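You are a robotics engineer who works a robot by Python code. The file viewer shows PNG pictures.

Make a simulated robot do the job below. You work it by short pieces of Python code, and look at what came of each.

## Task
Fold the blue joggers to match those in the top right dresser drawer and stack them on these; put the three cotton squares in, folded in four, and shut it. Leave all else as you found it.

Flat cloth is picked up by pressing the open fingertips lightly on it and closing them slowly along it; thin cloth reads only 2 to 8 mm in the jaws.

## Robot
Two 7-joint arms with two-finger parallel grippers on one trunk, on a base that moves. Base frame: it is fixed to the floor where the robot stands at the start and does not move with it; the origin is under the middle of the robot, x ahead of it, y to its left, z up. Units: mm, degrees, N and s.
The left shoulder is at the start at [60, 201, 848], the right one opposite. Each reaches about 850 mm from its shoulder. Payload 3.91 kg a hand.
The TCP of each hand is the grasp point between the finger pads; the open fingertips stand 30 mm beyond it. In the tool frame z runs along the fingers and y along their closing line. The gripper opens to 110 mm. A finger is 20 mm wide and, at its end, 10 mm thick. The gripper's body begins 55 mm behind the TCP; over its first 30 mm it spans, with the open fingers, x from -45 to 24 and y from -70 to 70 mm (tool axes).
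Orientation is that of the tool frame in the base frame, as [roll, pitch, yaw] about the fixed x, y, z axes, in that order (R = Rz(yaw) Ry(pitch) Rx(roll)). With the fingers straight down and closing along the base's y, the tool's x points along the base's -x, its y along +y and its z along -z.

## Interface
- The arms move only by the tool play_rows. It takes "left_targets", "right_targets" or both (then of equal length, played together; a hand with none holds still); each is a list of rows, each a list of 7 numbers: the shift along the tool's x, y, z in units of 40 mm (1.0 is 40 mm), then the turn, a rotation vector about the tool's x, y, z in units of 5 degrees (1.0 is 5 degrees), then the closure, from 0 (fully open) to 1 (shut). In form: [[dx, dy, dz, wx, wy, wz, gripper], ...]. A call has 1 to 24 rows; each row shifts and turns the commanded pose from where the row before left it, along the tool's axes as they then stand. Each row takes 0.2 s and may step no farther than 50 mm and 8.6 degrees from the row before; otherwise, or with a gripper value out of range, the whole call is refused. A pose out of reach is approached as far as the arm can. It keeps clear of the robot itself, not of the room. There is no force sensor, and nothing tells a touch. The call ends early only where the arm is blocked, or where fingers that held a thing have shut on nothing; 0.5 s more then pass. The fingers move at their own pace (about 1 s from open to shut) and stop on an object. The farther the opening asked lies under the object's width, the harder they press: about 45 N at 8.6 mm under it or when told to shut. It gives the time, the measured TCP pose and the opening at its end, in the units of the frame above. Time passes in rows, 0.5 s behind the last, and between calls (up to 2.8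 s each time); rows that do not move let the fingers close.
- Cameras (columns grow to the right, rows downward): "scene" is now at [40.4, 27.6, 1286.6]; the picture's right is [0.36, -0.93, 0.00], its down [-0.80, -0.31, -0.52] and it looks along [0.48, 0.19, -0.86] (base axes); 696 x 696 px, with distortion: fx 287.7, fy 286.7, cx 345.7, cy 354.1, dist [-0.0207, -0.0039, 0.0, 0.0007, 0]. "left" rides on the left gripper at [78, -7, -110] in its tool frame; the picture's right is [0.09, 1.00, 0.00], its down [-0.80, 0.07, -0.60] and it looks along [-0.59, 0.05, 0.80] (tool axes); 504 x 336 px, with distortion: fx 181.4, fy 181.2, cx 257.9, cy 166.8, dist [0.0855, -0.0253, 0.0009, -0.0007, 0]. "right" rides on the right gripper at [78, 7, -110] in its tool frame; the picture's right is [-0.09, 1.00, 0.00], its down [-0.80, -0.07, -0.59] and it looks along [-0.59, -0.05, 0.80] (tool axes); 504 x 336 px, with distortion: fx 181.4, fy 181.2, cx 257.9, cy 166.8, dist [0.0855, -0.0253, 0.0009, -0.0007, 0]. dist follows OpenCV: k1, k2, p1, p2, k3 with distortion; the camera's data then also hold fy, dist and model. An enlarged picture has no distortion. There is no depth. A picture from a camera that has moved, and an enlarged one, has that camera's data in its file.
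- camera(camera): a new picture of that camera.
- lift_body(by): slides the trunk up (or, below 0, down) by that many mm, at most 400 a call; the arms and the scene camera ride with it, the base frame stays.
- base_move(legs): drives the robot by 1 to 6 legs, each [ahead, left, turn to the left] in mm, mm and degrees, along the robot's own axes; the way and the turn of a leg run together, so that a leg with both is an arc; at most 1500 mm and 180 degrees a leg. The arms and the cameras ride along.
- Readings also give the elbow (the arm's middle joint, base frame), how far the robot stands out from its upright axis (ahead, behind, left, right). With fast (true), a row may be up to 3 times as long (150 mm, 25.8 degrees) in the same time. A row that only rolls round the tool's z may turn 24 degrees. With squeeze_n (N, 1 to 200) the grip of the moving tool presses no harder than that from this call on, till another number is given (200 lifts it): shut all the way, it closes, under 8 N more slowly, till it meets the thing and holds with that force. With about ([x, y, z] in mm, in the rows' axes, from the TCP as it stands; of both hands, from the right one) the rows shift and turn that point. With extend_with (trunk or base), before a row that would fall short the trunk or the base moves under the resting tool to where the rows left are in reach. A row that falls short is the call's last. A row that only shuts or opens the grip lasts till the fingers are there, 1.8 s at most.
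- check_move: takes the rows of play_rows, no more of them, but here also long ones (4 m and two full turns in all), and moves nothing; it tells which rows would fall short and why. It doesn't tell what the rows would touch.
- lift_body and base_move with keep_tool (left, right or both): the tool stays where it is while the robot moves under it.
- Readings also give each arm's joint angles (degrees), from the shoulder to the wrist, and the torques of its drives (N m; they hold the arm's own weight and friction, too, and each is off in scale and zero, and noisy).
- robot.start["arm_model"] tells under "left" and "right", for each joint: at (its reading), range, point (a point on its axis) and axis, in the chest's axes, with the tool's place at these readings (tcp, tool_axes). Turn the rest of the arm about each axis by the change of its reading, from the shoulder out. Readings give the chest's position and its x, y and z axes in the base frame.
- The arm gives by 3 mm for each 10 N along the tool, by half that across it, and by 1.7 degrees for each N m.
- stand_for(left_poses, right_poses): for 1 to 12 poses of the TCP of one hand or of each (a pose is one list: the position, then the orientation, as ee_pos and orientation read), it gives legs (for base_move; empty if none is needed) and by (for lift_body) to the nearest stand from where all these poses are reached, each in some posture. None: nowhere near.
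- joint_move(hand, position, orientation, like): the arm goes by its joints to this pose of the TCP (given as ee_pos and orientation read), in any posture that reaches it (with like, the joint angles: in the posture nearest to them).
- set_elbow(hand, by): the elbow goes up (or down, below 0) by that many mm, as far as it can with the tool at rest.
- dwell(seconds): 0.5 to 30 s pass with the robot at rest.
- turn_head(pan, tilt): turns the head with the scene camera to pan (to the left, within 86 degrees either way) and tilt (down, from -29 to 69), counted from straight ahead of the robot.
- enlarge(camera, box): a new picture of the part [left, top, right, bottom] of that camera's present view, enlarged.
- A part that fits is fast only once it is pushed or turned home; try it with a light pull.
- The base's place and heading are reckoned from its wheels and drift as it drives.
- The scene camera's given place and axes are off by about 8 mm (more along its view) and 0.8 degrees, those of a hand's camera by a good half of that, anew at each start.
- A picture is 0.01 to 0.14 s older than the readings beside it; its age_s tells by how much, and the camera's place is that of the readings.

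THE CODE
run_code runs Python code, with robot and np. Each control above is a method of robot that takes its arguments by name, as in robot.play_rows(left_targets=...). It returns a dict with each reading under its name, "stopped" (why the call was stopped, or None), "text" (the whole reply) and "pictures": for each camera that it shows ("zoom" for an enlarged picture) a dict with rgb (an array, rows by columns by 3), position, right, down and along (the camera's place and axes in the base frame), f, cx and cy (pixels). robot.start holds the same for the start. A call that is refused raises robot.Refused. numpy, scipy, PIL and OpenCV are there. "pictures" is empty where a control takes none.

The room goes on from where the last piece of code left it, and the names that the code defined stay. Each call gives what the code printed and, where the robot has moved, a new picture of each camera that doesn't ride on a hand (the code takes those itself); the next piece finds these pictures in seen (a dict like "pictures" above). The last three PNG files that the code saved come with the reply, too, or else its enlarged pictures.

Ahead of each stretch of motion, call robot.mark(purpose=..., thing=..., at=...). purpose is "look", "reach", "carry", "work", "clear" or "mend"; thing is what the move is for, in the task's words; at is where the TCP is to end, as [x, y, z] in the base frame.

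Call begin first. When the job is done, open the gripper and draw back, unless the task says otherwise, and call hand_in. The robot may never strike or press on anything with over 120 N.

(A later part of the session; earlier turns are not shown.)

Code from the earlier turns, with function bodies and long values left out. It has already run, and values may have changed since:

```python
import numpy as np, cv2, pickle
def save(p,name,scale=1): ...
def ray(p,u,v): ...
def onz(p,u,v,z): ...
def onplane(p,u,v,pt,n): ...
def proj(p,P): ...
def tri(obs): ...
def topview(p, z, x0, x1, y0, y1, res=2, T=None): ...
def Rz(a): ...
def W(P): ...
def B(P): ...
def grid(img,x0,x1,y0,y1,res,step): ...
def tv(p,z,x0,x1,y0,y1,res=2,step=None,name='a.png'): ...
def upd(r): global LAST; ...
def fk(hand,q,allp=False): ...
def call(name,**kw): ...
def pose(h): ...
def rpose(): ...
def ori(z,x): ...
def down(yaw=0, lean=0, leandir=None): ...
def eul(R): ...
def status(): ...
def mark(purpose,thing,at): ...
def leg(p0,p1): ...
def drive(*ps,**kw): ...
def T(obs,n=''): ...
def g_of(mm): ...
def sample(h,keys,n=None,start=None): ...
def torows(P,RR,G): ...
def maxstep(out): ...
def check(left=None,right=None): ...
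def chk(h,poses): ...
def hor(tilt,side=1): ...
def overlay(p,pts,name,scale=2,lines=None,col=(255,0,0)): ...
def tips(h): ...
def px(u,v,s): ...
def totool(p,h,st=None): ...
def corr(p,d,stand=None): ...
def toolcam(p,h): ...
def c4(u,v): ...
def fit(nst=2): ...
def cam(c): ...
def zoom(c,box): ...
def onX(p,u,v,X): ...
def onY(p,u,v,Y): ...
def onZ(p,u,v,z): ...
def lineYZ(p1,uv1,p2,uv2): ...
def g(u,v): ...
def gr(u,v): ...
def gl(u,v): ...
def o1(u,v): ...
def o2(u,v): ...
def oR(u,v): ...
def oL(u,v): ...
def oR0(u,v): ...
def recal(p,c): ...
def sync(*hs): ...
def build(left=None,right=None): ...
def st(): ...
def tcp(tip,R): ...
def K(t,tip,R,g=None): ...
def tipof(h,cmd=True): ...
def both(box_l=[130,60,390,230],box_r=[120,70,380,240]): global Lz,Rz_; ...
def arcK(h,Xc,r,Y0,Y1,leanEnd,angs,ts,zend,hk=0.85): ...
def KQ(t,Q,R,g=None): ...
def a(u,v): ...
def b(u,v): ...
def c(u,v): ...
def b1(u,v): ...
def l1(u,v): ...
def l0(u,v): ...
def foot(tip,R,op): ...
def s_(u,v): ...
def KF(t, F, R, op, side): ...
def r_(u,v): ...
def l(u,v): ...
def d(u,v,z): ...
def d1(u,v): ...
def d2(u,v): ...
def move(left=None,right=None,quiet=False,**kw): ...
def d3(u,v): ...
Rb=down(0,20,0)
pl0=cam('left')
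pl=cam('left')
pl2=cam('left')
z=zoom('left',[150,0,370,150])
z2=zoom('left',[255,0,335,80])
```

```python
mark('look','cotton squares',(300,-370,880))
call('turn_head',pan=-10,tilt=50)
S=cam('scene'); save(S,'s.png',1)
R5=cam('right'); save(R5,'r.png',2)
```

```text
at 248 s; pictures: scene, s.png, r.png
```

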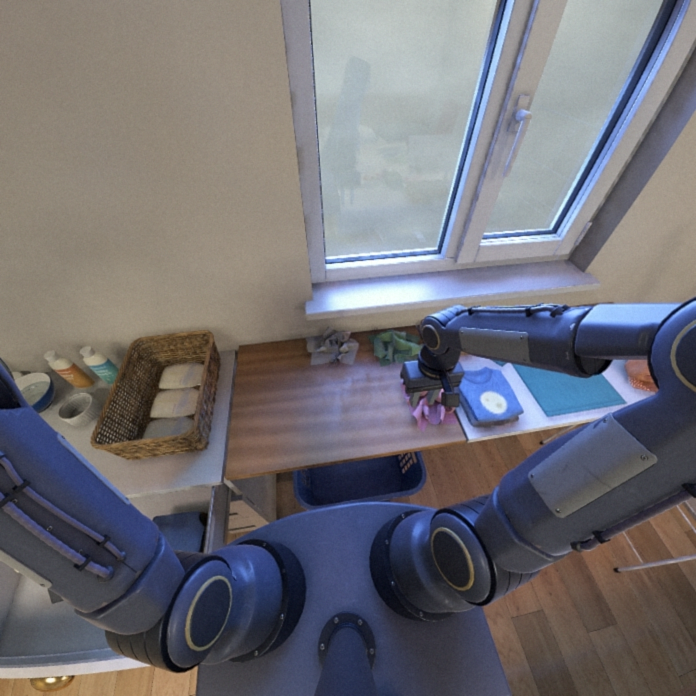

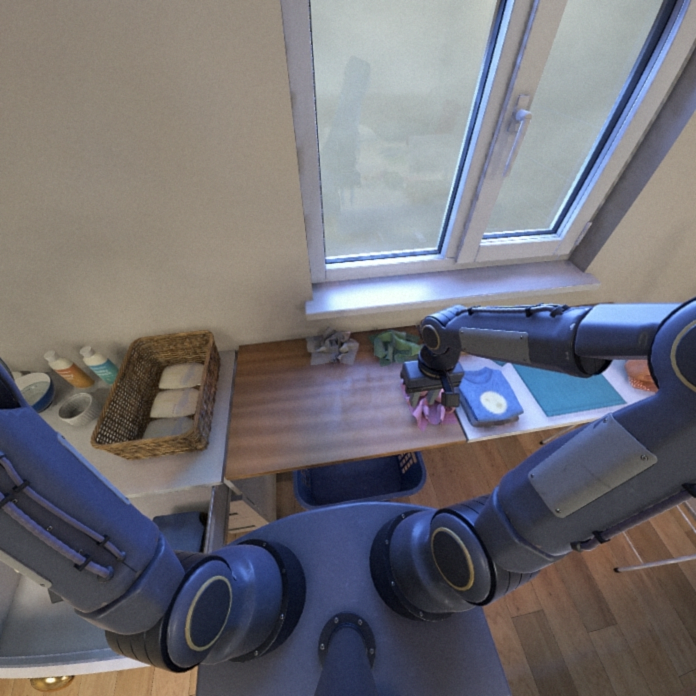

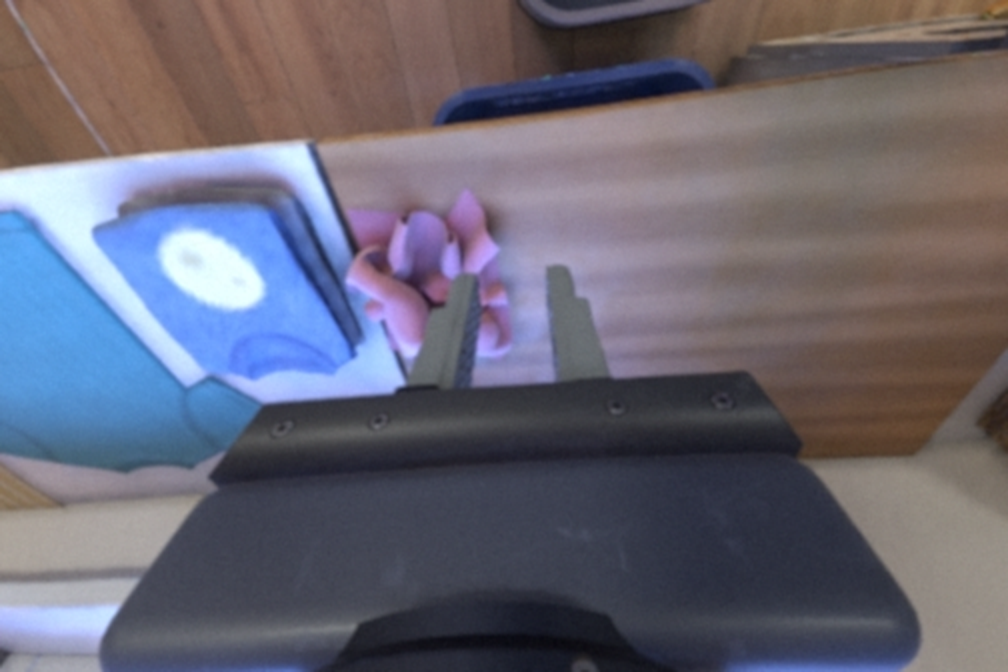

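```python
Zg1=zoom('scene',[295,315,370,380]); save(Zg1,'a.png',1.3)
Zn1=zoom('scene',[360,315,435,380]); save(Zn1,'b.png',1.3)
Zp1=zoom('right',[160,80,270,190]); save(Zp1,'c.png',1.6)
print(Zg1['rgb'].shape,Zp1['rgb'].shape)
```

```text
(696, 696, 3) (332, 504, 3)
at 248 s; pictures: a.png, b.png, c.png
```

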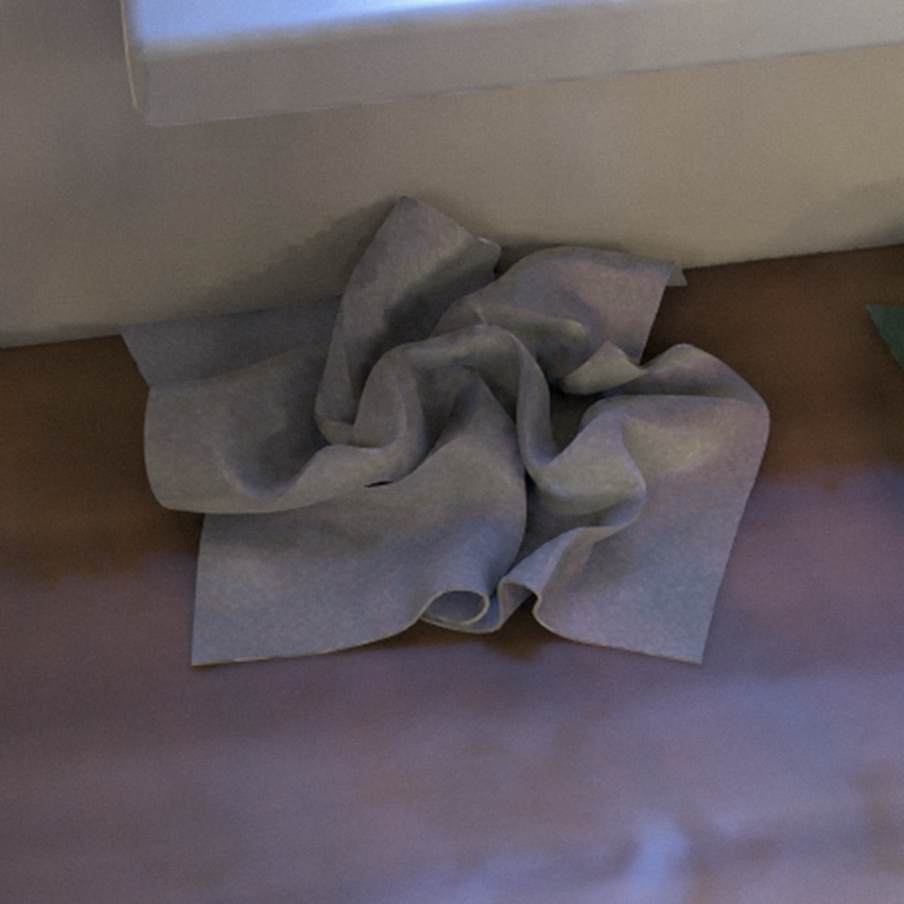

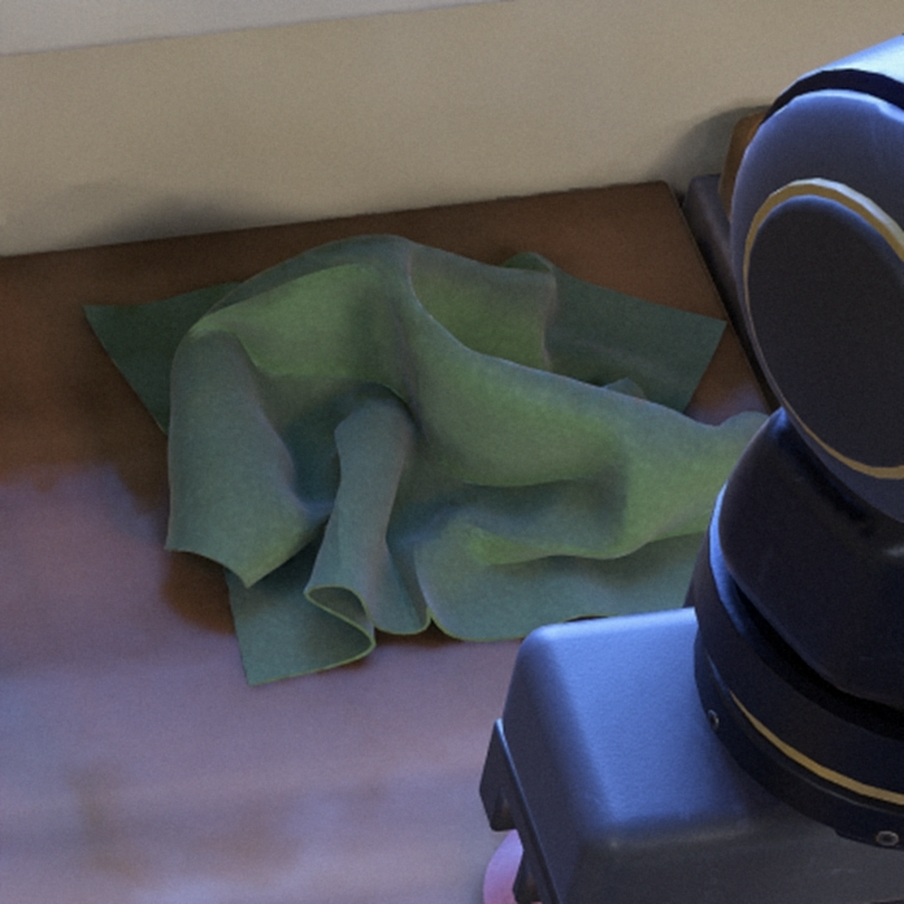

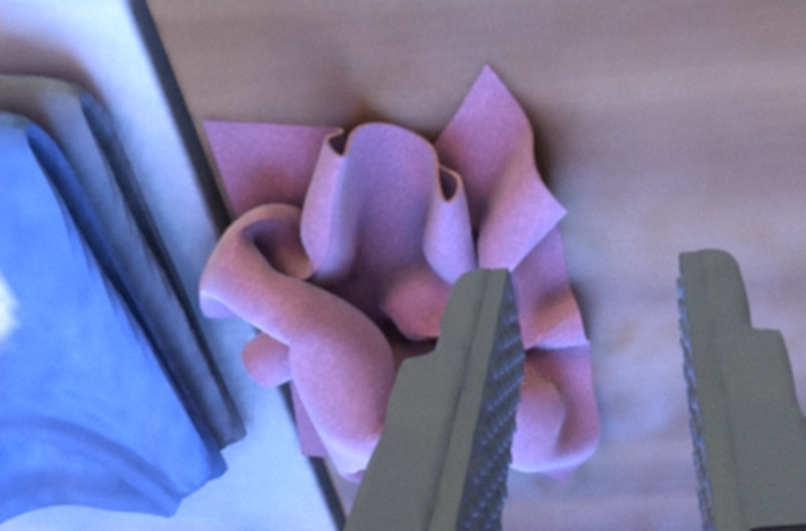

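```python
s=1.3
for n,(u,v) in dict(NL=(193,665),NR=(701,662),FL=(121,327),FR=(686,284),nl_e1=(300,657),nl_e2=(203,520),nr_e1=(600,646),nr_e2=(740,520)).items():
    print(n,onZ(Zg1,*px(u,v,s),821))
edge=[(193,665),(280,658),(350,647),(400,630),(422,615),(435,597),(460,590),(485,595),(488,610),(470,622),(440,620),(423,616),(450,628),(485,632),(500,622),(498,595),(505,581),(525,586),(539,597),(534,613),(560,635),(620,650),(701,662)]
P=np.array([onX(Zg1,*px(u,v,s),752) for u,v in edge]); print(np.linalg.norm(np.diff(P,axis=0),axis=1).sum())
print('green')
for n,(u,v) in dict(NL=(249,684),FL=(84,305),FR=(726,321)).items():
    print(n,onZ(Zn1,*px(u,v,s),821))
print('pink')
for n,(u,v) in dict(NL=(487,64),NR=(204,121),FR=(303,455),FL=(560,481)).items():
    print(n,onZ(Zp1,*px(u,v,1.6),821))
print(down(-40,28,-40)); print(down(40,28,40))
print(foot((765,-766,820),down(-40,28,-40),26))
```

```text
NL [ 751.2 -750.2  821. ]
NR [ 733.6 -885.4  821. ]
FL [ 878.4 -736.2  821. ]
FR [ 872.8 -901.8  821. ]
nl_e1 [ 750.  -778.9  821. ]
nl_e2 [ 801.7 -755.7  821. ]
nr_e1 [ 742.6 -859.3  821. ]
nr_e2 [ 781.2 -903.5  821. ]
232.70731641186774
green
NL [ 714.1 -972.3  821. ]
FL [ 857.  -953.5  821. ]
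FR [  824.9 -1137.1   821. ]
pink
NL [  477.2 -1040.7   821. ]
NR [  488.2 -1142.6   821. ]
FR [  639.1 -1151.8   821. ]
FL [  663.5 -1037.6   821. ]
[[-0.7  0.6  0.4]
 [ 0.6  0.8 -0.3]
 [-0.5 -0.  -0.9]]
[[-0.7 -0.6  0.4]
 [-0.6  0.8  0.3]
 [-0.5  0.  -0.9]]
[[array([ 763.4, -781.6,  824.7]), array([ 749.9, -770.3,  815.3]), array([ 743.5, -777.9,  815.3]), array([ 757. , -789.3,  824.7]), array([ 763.4, -781.6,  824.7])], [array([ 780.1, -761.7,  824.7]), array([ 766.6, -750.4,  815.3]), array([ 773. , -742.7,  815.3]), array([ 786.5, -754.1,  824.7]), array([ 780.1, -761.7,  824.7])]]
at 248 s; pictures: none, as the robot has not moved
```

```python
def u2(a): return np.array([np.cos(np.radians(a)),np.sin(np.radians(a)),0.])
def cg(C,bis,d=29,z=821):
    p=np.array([C[0],C[1],z],float)+d*u2(bis); return p
RL=down(-45,25,-45); RR=down(30,25,30)
gL=cg((751.2,-750.2),-49); gR=cg((733.6,-885.4),25)
hL=gL-45*RL[:,2]; hR=gR-45*RR[:,2]+np.array([-15,-55,10])
print(gL,gR,hL,hR)
l=[K(4,(400,-470,975),down(-10,8,-10),40),K(8,(620,-650,950),down(-35,20,-35),28),K(12,hL,RL,26)]
r_=[K(3,(490,-998,983),down(2,1,2),30),K(8,(620,-975,930),down(22,18,22),28),K(12,hR,RR,26)]
print(check(l,r_))
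```

```text
[ 770.2 -772.1  821. ] [ 759.9 -873.1  821. ] [ 756.8 -758.6  861.8] [ 728.4 -937.7  871.8]
{'left': (np.float64(78.3), np.float64(8.0)), 'right': (np.float64(38.7), np.float64(6.7))}
every row is in reach
{'stopped': None, 'text': 'every row is in reach', 'every row is in reach': '', 'pictures': {}}
at 248 s; pictures: scene
```

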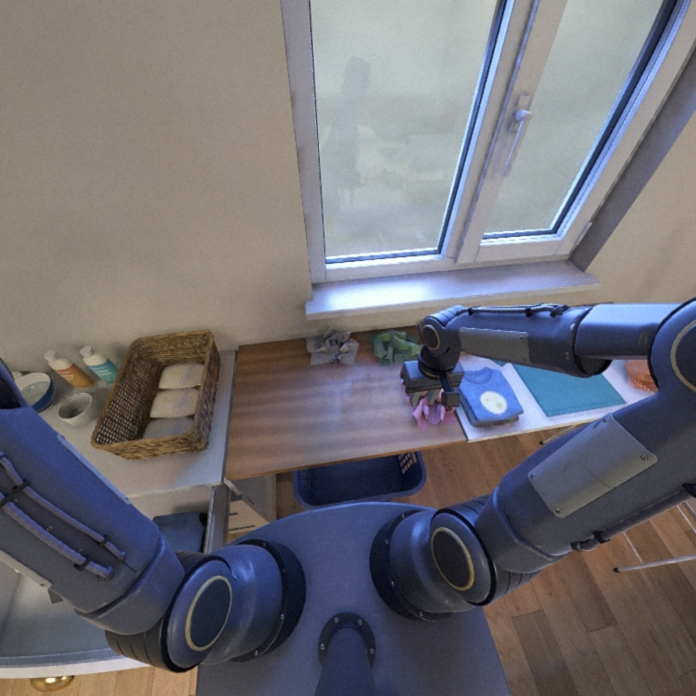

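```python
mark('reach','grey cotton square',hL)
r=move(l,r_)
Lz=zoom('left',[180,60,340,190]); Rz_=zoom('right',[180,50,380,200])
overlay(Lz,[],'a.png',1.8,lines=foot(gL+[0,0,2],RL,26)); overlay(Rz_,[],'b.png',1.8,lines=foot(gR+[0,0,2],RR,26))
```

```text
t 252.9 trunk 48.0 | L tip [ 757.3 -758.1  861.6] err [ 0.5  0.5 -0.2] 0.2deg open 26.0 | R tip [ 726.8 -938.6  873. ] err [-1.7 -1.   1.1] 0.3deg open 26.5
at 253 s; pictures: scene, a.png, b.png
```

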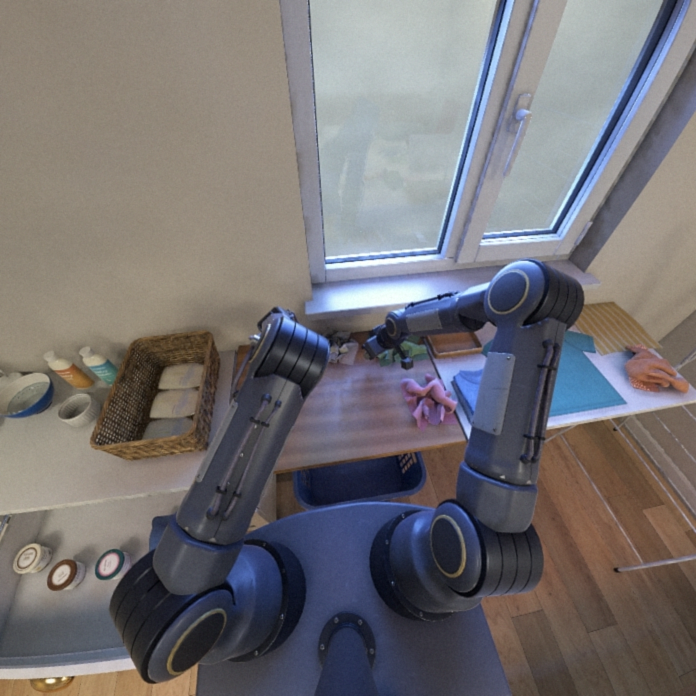

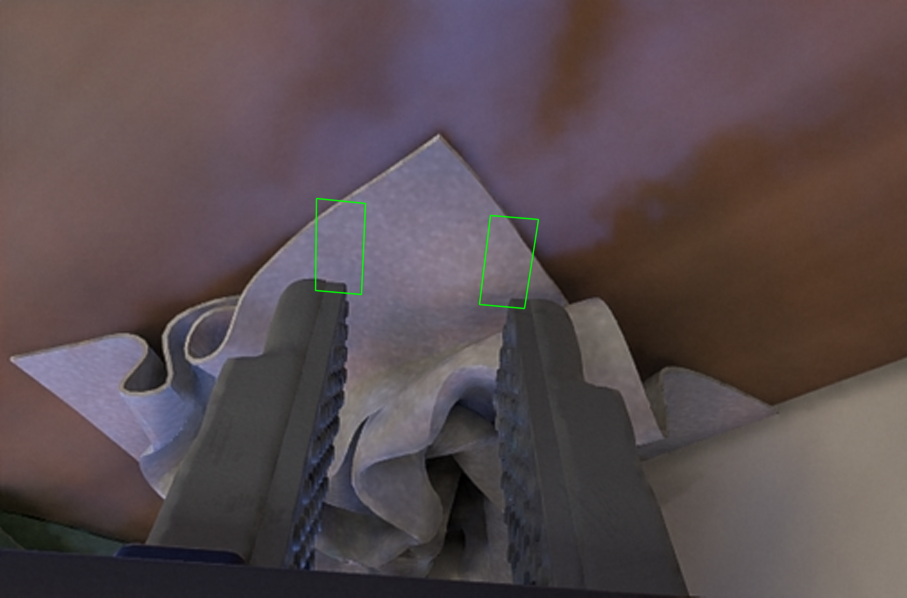

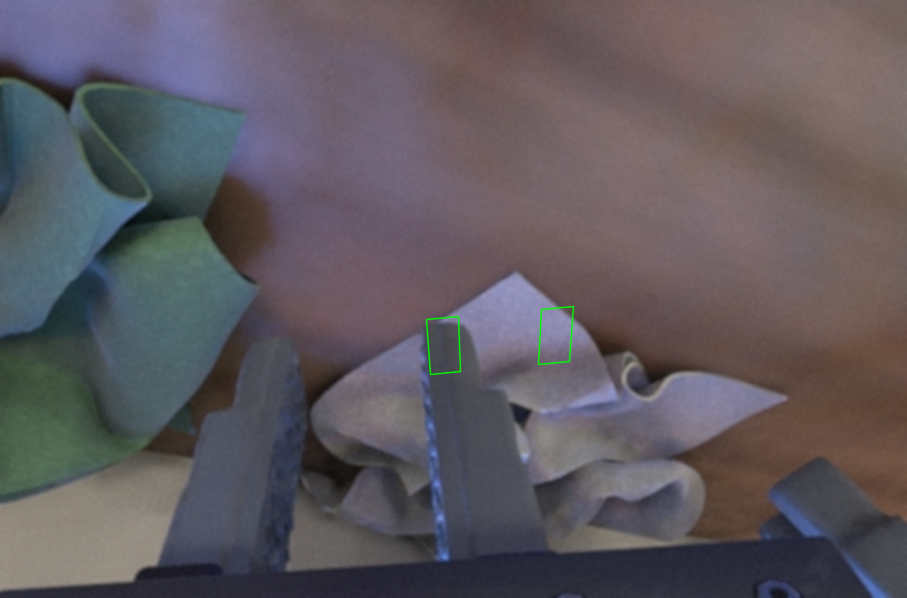

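```python
gL=np.array([769.3,-771.0,821.5])
mark('reach','grey cotton square',gL)
r=move([K(2,gL-12*RL[:,2],RL,26),K(4,gL,RL,26)],None)
r=move([K(2,gL,RL,9),K(3,gL,RL,0)],None)
mark('work','grey cotton square',(752,-722,836))
r=move([K(2,gL+[-4,10,10],RL,0),K(5,(752,-722,836),RL,0)],None)
Lz=zoom('left',[130,60,390,230]); Rz_=zoom('right',[180,50,380,200])
save(Lz,'a.png',1.8); overlay(Rz_,[],'b.png',1.8,lines=foot(gR+[0,0,2],RR,26))
```

```text
t 254.2 trunk 48.0 | L tip [ 769.5 -769.6  825.5] err [0.1 1.4 4. ] 0.2deg open 26.0 | R tip [ 726.5 -938.4  873. ] err [-2.  -0.8  1.1] 0.3deg open 26.5 
t 260.6 trunk 48.0 | L tip [ 769.9 -770.4  825.5] err [0.6 0.7 4. ] 0.1deg open 0.0 | R tip [ 726.6 -938.3  873.3] err [-1.8 -0.7  1.4] 0.3deg open 26.5 
t 262.0 trunk 48.0 | L tip [ 751.9 -721.1  836.2] err [-0.   0.9  0.2] 0.2deg open 0.0 | R tip [ 726.8 -938.2  873.3] err [-1.6 -0.6  1.4] 0.3deg open 26.5
at 262 s; pictures: scene, a.png, b.png
```

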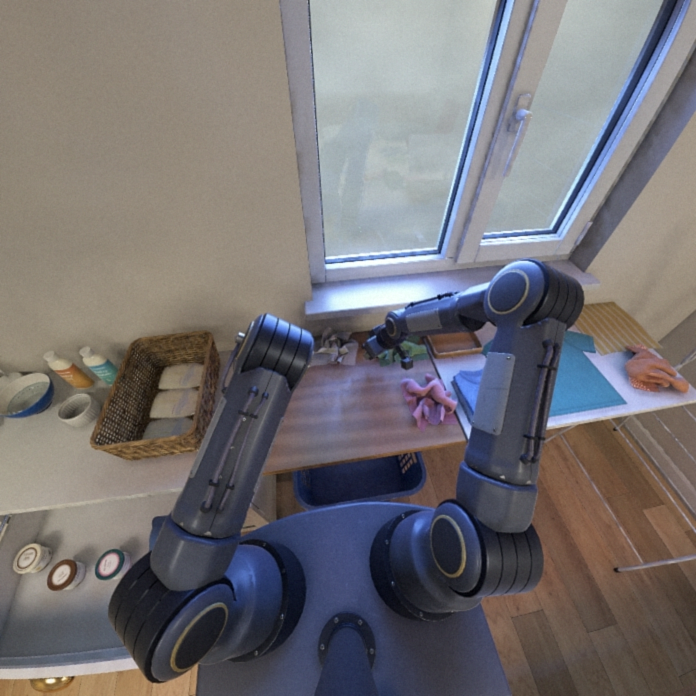

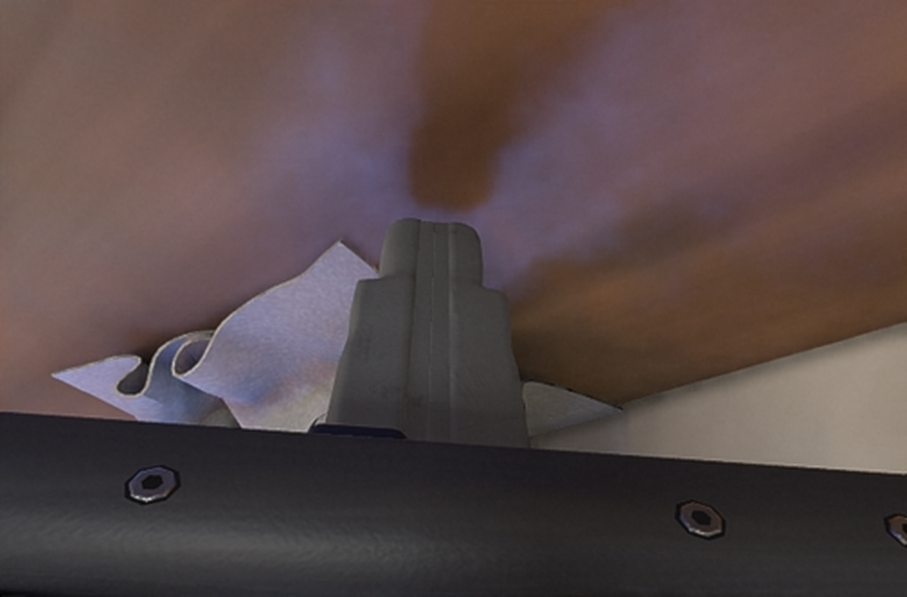

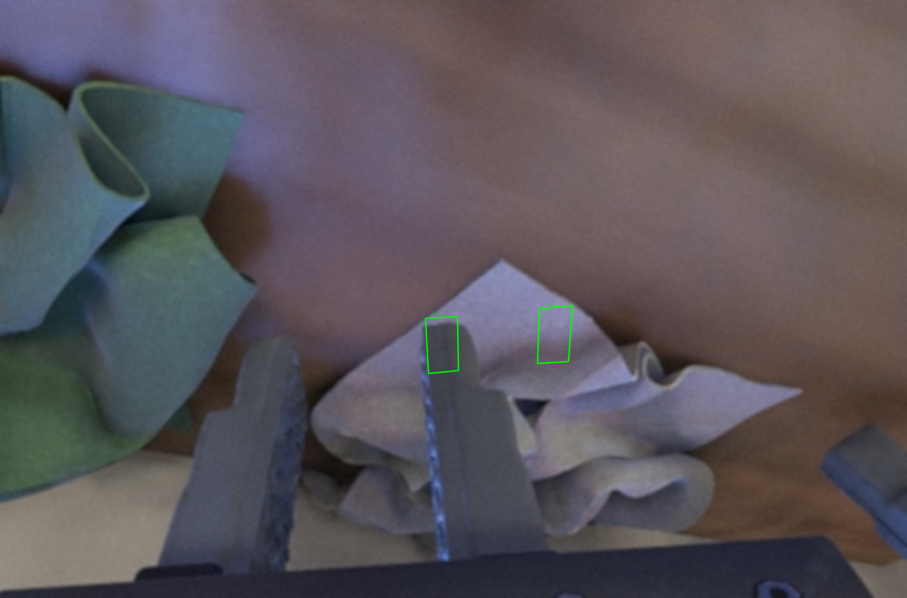

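```python
print('NL',onZ(Lz,*px(340,240,1.8),821),onZ(Rz_,*px(803,391,1.8),821))
print('NL edges',onZ(Lz,*px(378,267,1.8),821),onZ(Lz,*px(300,275,1.8),821))
print('NR',onZ(Rz_,*px(501,259,1.8),821),onZ(Lz,*px(50,376,1.8),821))
print('NR edges',onZ(Rz_,*px(420,324,1.8),821),onZ(Rz_,*px(570,302,1.8),821))
T([(Lz,*px(340,240,1.8)),(Rz_,*px(803,391,1.8))],'NL'); T([(Rz_,*px(501,259,1.8)),(Lz,*px(50,376,1.8))],'NR')
Zg2=zoom('scene',[295,315,370,380]); tv(Zg2,821,700,900,-940,-700,0.3,20,'a.png')
```

```text
NL [ 744.7 -747.   821. ] [ 745.8 -745.4  821. ]
NL edges [ 758.3 -747.1  821. ] [ 747.9 -766.8  821. ]
NR [ 729.9 -891.6  821. ] [ 731.2 -889.8  821. ]
NR edges [ 764.2 -899.2  821. ] [ 737.5 -861.2  821. ]
NL [ 744.8 -746.7  821.5] [0.4 0.4]
NR [ 731.1 -890.9  820.3] [0.5 0.5]
at 262 s; pictures: a.png
```

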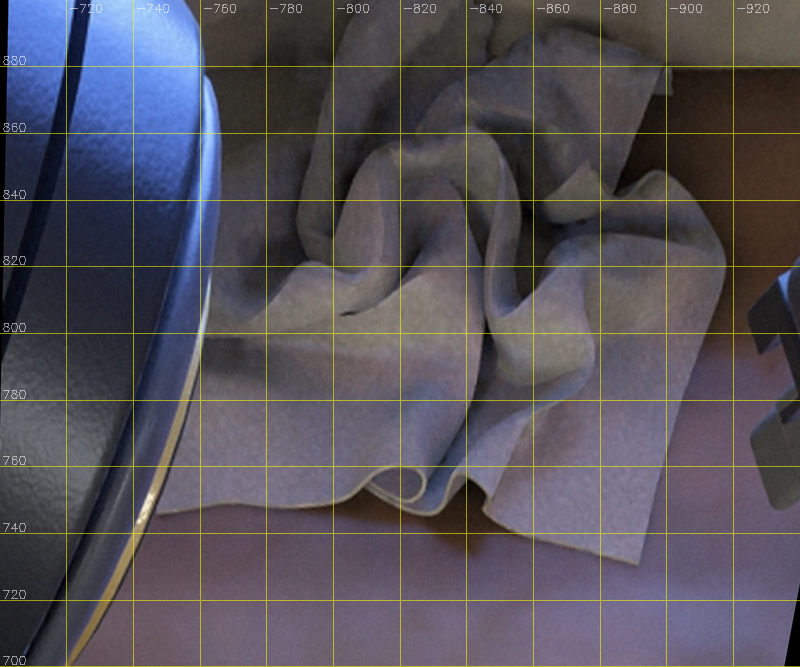

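```python
RL=down(-3,8,-3); gL=np.array([761,-771.5,820.8])
mark('mend','grey cotton square',gL)
r=move([K(3,(750,-750,842),down(-20,15,-20),24),K(6,gL+[-2,0,14],RL,30),K(8,gL,RL,30)],None)
Lz=zoom('left',[180,80,340,200]); save(Lz,'a.png',1.5)
r=move([K(4,gL,RL,10),K(5,gL,RL,0)],None)
Lz=zoom('left',[180,80,340,200]); save(Lz,'b.png',1.5)
```

```text
t 264.5 trunk 48.0 | L tip [ 760.9 -770.9  822.8] err [-0.1  0.6  2. ] 0.3deg open 30.2 | R tip [ 726.6 -938.4  873.3] err [-1.9 -0.8  1.4] 0.3deg open 26.5 
t 275.8 trunk 48.0 | L tip [ 761.6 -770.9  822.8] err [0.5 0.5 2. ] 0.3deg open 2.6 | R tip [ 726.8 -938.4  873.2] err [-1.7 -0.8  1.3] 0.3deg open 26.5
at 276 s; pictures: scene, a.png, b.png
```

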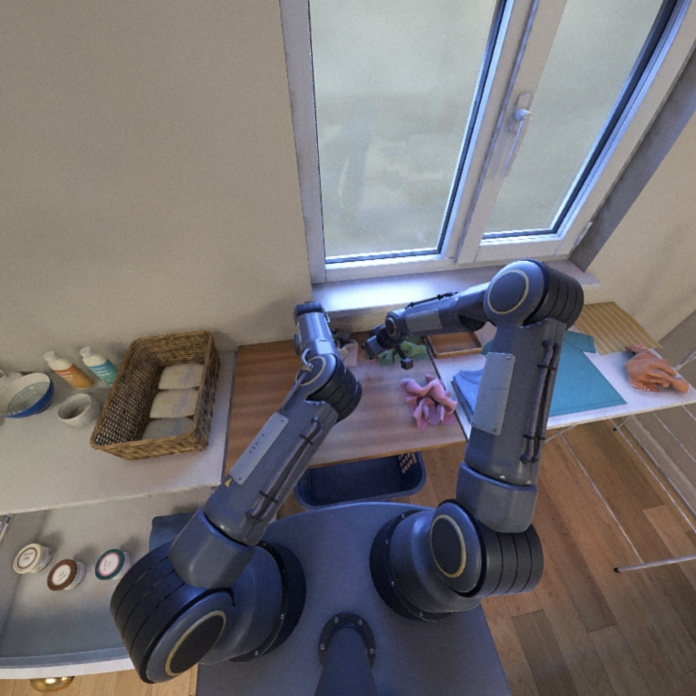

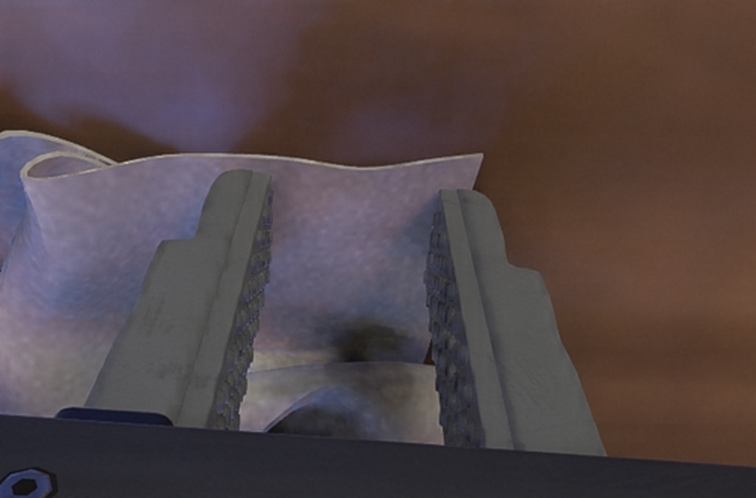

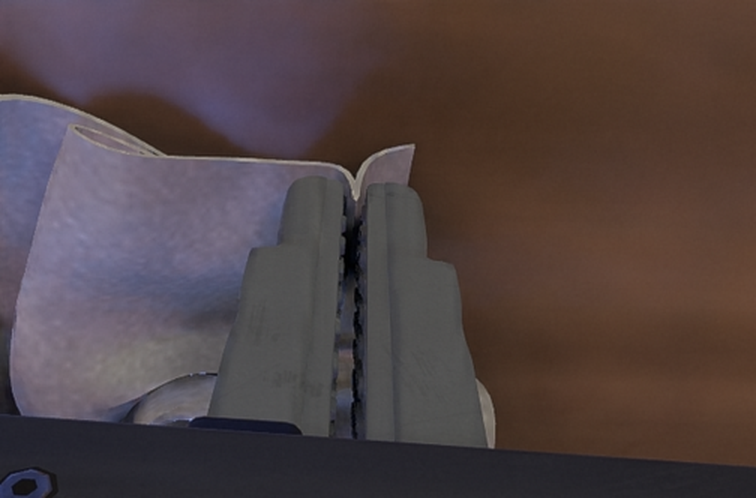

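```python
RL2=down(-8,12,-20); RR=down(-6,8,10)
mark('work','grey cotton square',(742,-700,840))
r=move([K(2,(757,-758,833),RL,0),K(7,(742,-700,840),RL2,0)],[K(2,(728,-930,872),down(24,22,28),27),K(7,(738,-885,862),RR,30)])
Lz=zoom('left',[100,60,360,230]); Rz_=zoom('right',[180,70,360,200])
save(Lz,'a.png',1.8); save(Rz_,'b.png',1.8)
```

```text
t 277.8 trunk 48.0 | L tip [ 741.8 -699.3  840.1] err [-0.3  0.7  0.1] 0.2deg open 2.6 | R tip [ 735.9 -884.7  864. ] err [-2.1  0.4  2. ] 0.2deg open 29.4
at 278 s; pictures: scene, a.png, b.png
```

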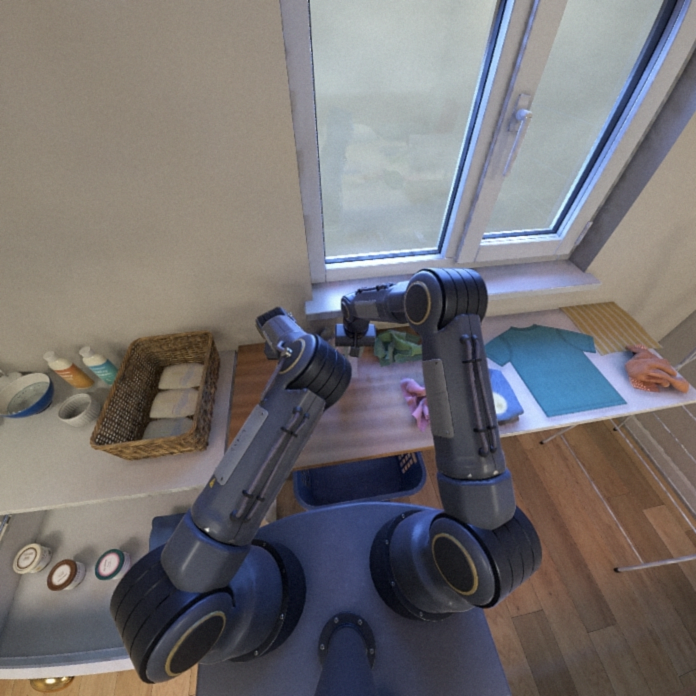

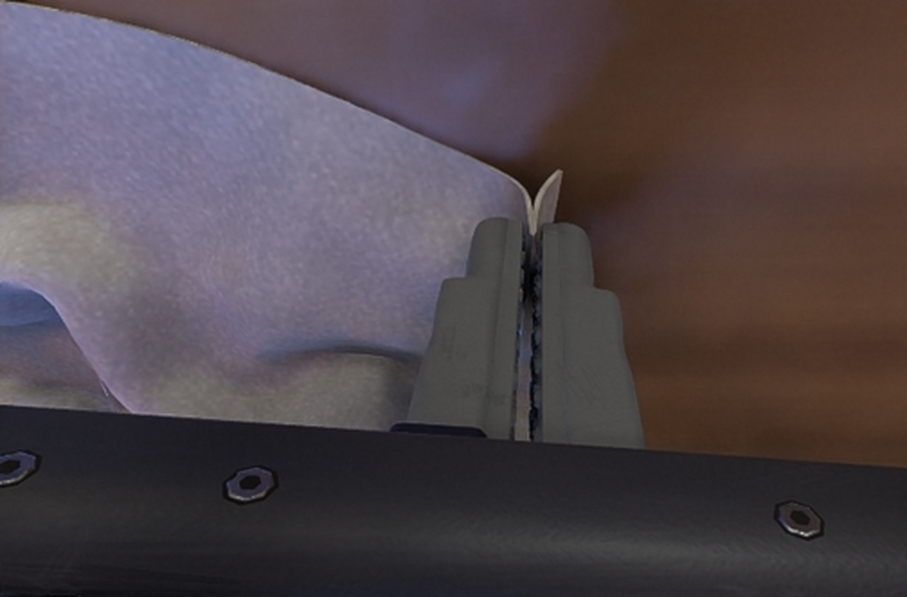

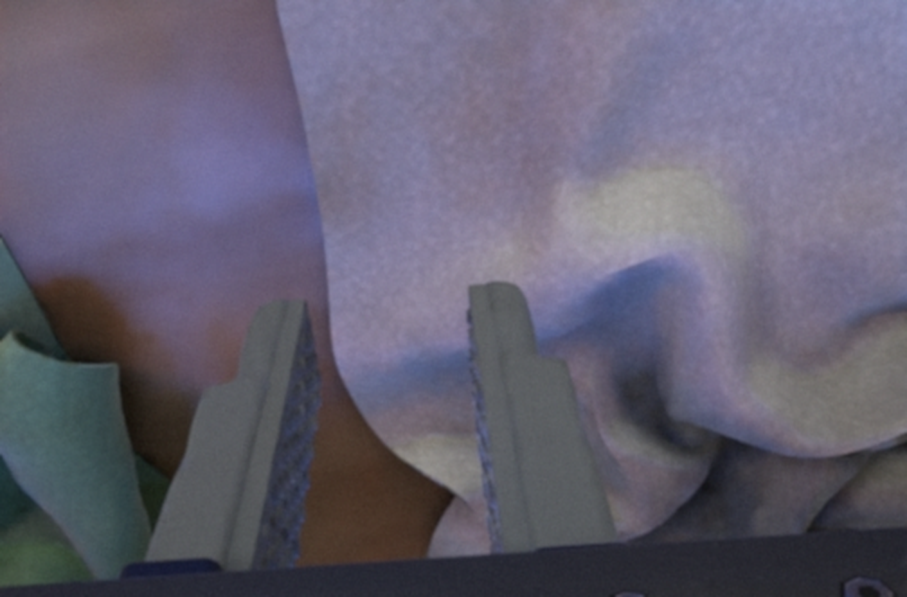

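```python
R5=cam('right'); L5=cam('left'); save(R5,'b.png',2); save(L5,'a.png',2)
tv(R5,821,600,880,-980,-660,0.4,20,'c.png')
```

```text
at 278 s; pictures: b.png, a.png, c.png
```

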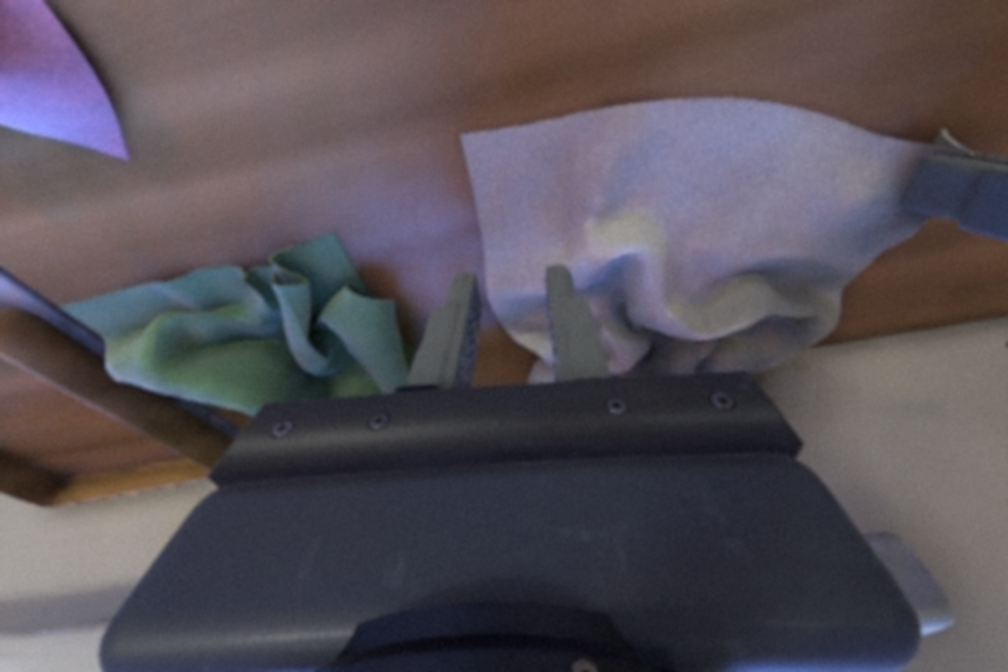

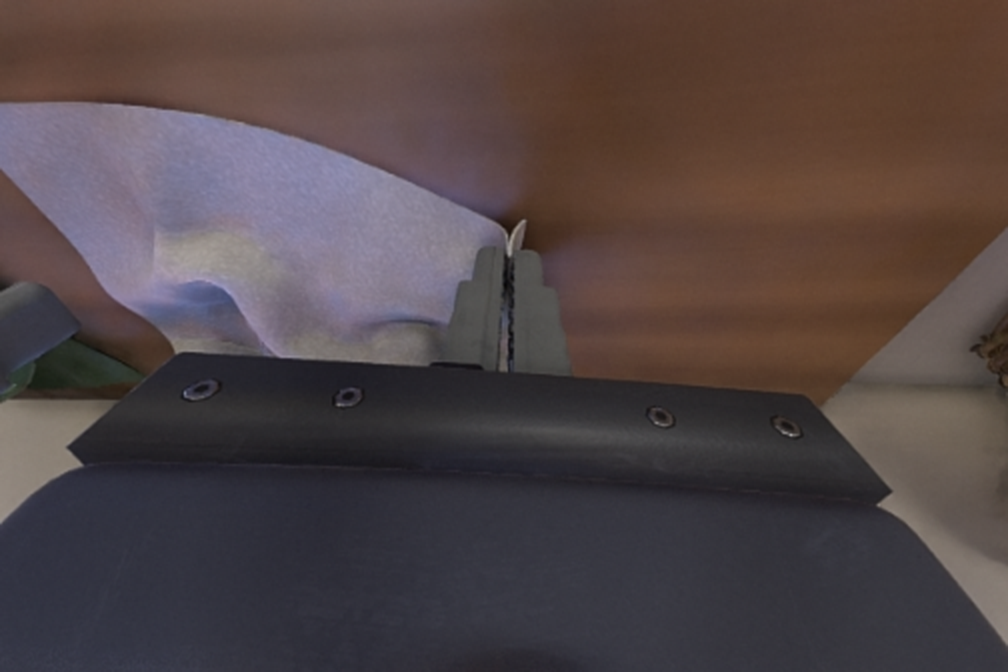

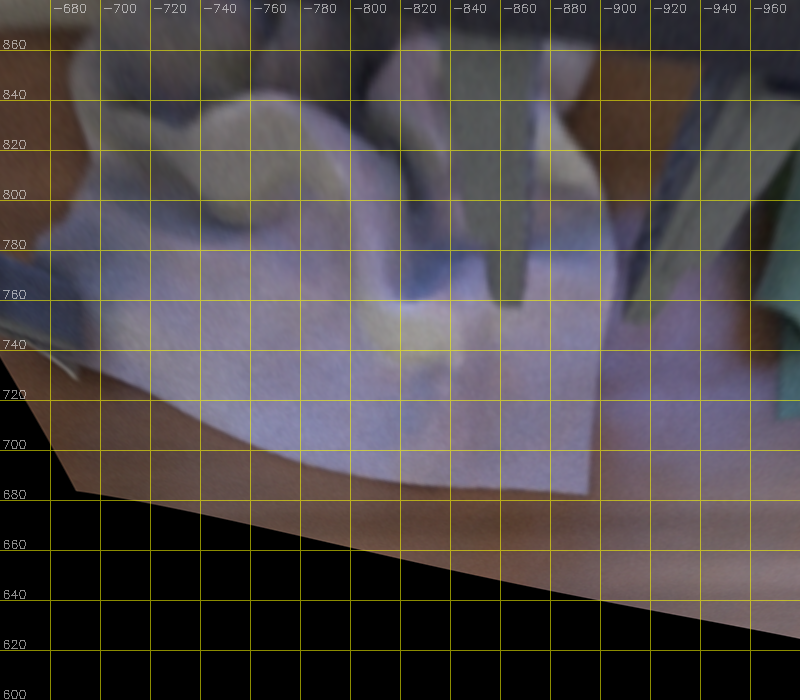

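```python
def pinch_keys(g,R,op,side,t0=0,n=5,frac=1.0):
    # side: +1 -> tip centre moves along +tool y while closing
    y=R[:,1].copy(); y[2]=0; y/=np.linalg.norm(y)
    ks=[]
    for i in range(1,n+1):
        o=op+(9-op)*i/n
        ks.append(K(t0+i,g+side*frac*y*(op-o)/2,R,o))
    e=g+side*frac*y*(op-3)/2
    ks.append(K(t0+n+1,e,R,0))
    return ks,e
RR=down(-3,8,-3); gR=np.array([697.,-871.5,819.2])
mark('reach','grey cotton square',gR)
r=move(None,[K(4,gR+[-1,0,14],RR,30),K(6,gR,RR,30)])
Rz_=zoom('right',[180,80,340,200]); save(Rz_,'a.png',1.5)
ks,eR=pinch_keys(gR,RR,30,+1,frac=0.8)
r=move(None,ks)
r=move(None,[K(1,eR,RR,0)])
Rz_=zoom('right',[180,80,340,200]); save(Rz_,'b.png',1.5)
```

```text
t 279.4 trunk 48.0 | L tip [ 741.5 -699.2  840.2] err [-0.6  0.8  0.2] 0.2deg open 2.6 | R tip [ 695.4 -871.9  822.7] err [-1.7 -0.4  3.5] 0.4deg open 29.4 
t 281.0 trunk 48.0 | L tip [ 741.7 -699.2  840. ] err [-0.4  0.8 -0. ] 0.2deg open 2.6 | R tip [ 696.3 -861.4  822.7] err [-1.2 -0.7  3.5] 0.1deg open 2.6 
t 281.3 trunk 48.0 | L tip [ 741.6 -699.3  840.1] err [-0.5  0.7  0.1] 0.2deg open 2.6 | R tip [ 696.3 -861.4  822.7] err [-1.2 -0.7  3.5] 0.1deg open 2.6
at 281 s; pictures: scene, a.png, b.png
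```

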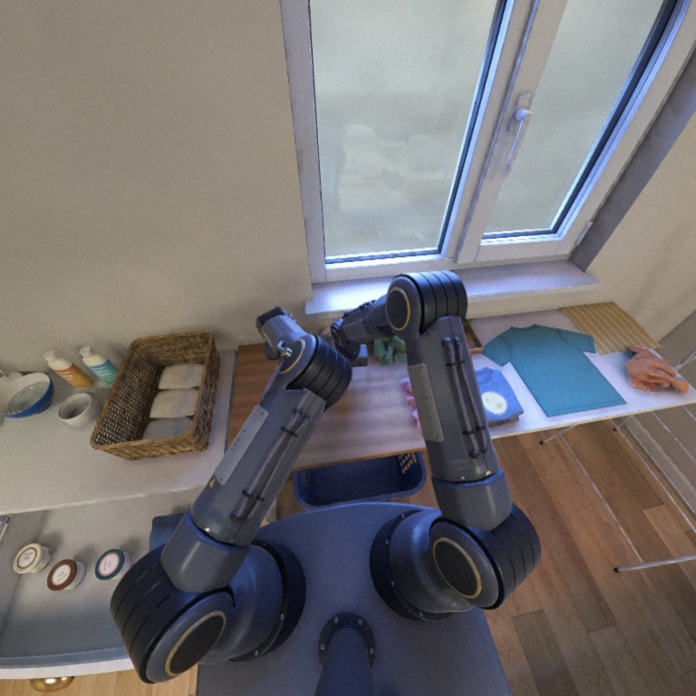

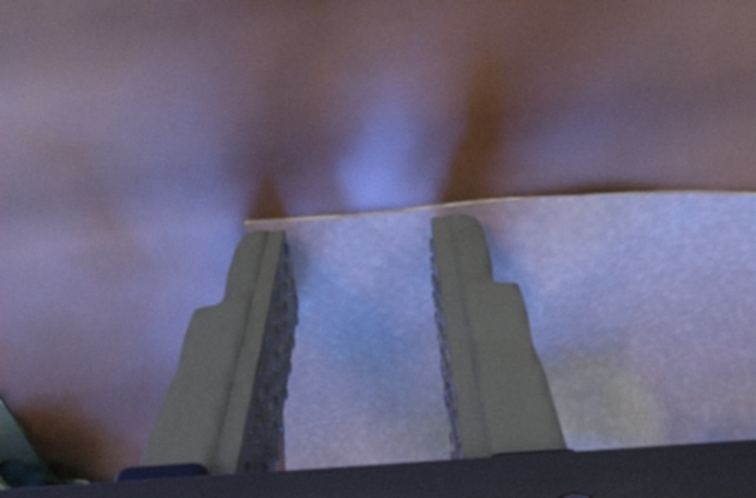

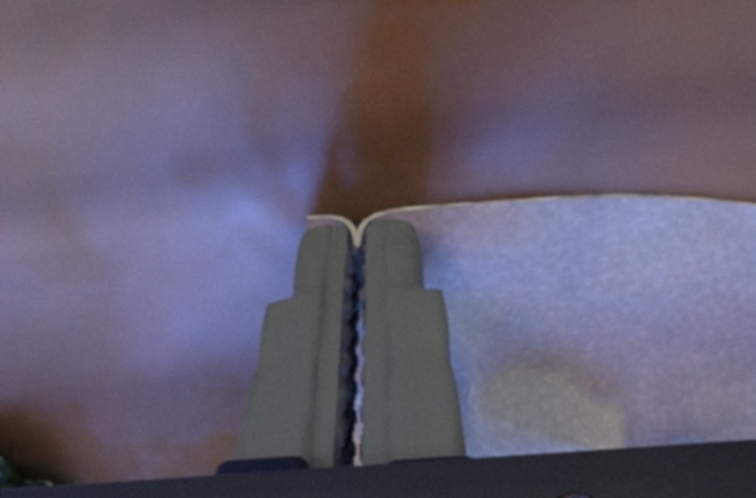

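```python
for ln in (0,-10,-20,-30):
    print(ln)
    l=[K(3,(700,-697,865),down(-4,8,0),0),K(8,(600,-695,960),down(0,ln/2,0),0),K(14,(500,-695,1080),down(0,ln,0),0)]
    r_=[K(3,(680,-864,858),down(0,6,0),0),K(8,(601,-865,959),down(0,ln/2,0),0),K(14,(501,-865,1079),down(0,ln,0),0)]
    check(l,r_)
print([ (j['range']) for j in robot.start['arm_model']['left']['joints']] if 'joints' in robot.start['arm_model']['left'] else robot.start['arm_model']['left'])
```

```text
0
{'left': (np.float64(31.7), np.float64(2.4)), 'right': (np.float64(31.7), np.float64(1.6))}
every row is in reach
-10
{'left': (np.float64(31.3), np.float64(3.1)), 'right': (np.float64(31.3), np.float64(2.6))}
every row is in reach
-20
{'left': (np.float64(30.8), np.float64(4.3)), 'right': (np.float64(30.8), np.float64(3.8))}
every row is in reach
-30
{'left': (np.float64(30.3), np.float64(5.4)), 'right': (np.float64(30.3), np.float64(5.0))}
every row is in reach
{'at': [11.74, 13.66, -2.52, 83.68, -19.23, 78.21, -10.96], 'range': [[-129.0, 129.0], [-84.0, 118.0], [-147.0, 147.0], [2.0, 152.0], [-164.0, 164.0], [-115.0, 115.0], [-172.0, 172.0]], 'point': [[58.9, 145.7, -150.8], [58.7, 200.7, 0.5], [82.0, 239.0, 91.4], [136.4, 328.4, 303.7], [232.4, 347.0, 283.5], [436.4, 386.4, 240.6], [436.5, 386.5, 170.6]], 'axis': [[-0.0015, 0.3422, 0.9397], [-0.203, 0.92, -0.3353], [-0.2298, -0.3776, -0.897], [-0.2446, 0.9145, -0.3223], [-0.9616, -0.186, 0.202], [-0.1898, 0.9818, 0.0003], [-0.0022, -0.0007, 1.0]], 'slides': [False, False, False, False, False, False, False], 'tcp': [436.8, 386.6, 35.6], 'tool_axes': [[-1.0, 0.0002, -0.0022], [0.0002, 1.0, 0.0007], [0.0022, 0.0007, -1.0]]}
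at 281 s; pictures: scene
```

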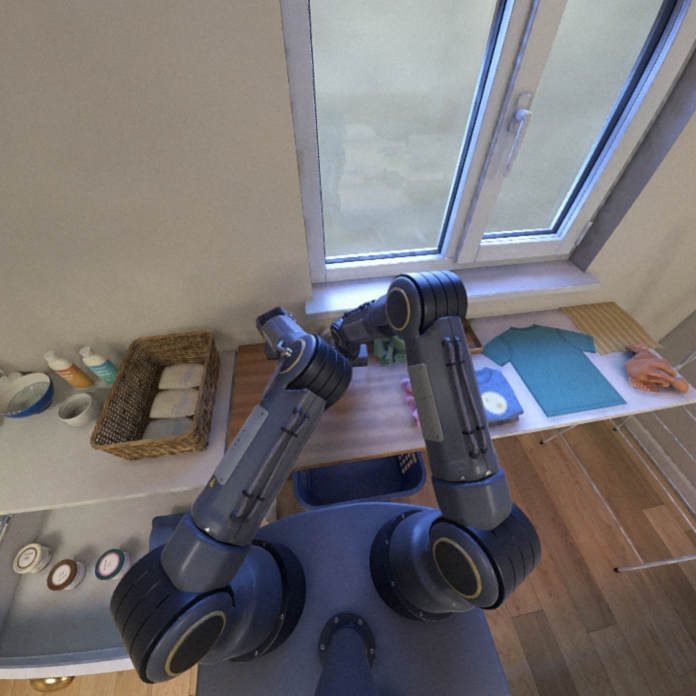

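```python
ln=-20
l=[K(3,(700,-697,865),down(-4,8,0),0),K(8,(595,-695,955),down(0,ln/2,0),0),K(14,(480,-695,1075),down(0,ln,0),0)]
r_=[K(3,(680,-864,858),down(0,6,0),0),K(8,(596,-865,954),down(0,ln/2,0),0),K(14,(481,-865,1074),down(0,ln,0),0)]
mark('work','grey cotton square',(480,-695,1075))
r=move(l,r_)
L5=cam('left');R5=cam('right'); save(L5,'a.png',2); save(R5,'b.png',2)
```

```text
t 285.3 trunk 48.0 | L tip [ 479.1 -694.4 1074.6] err [-0.9  0.5 -0.4] 0.1deg open 2.6 | R tip [ 479.  -865.6 1075.7] err [-1.9 -0.5  1.7] 0.3deg open 2.6
at 286 s; pictures: scene, a.png, b.png
```

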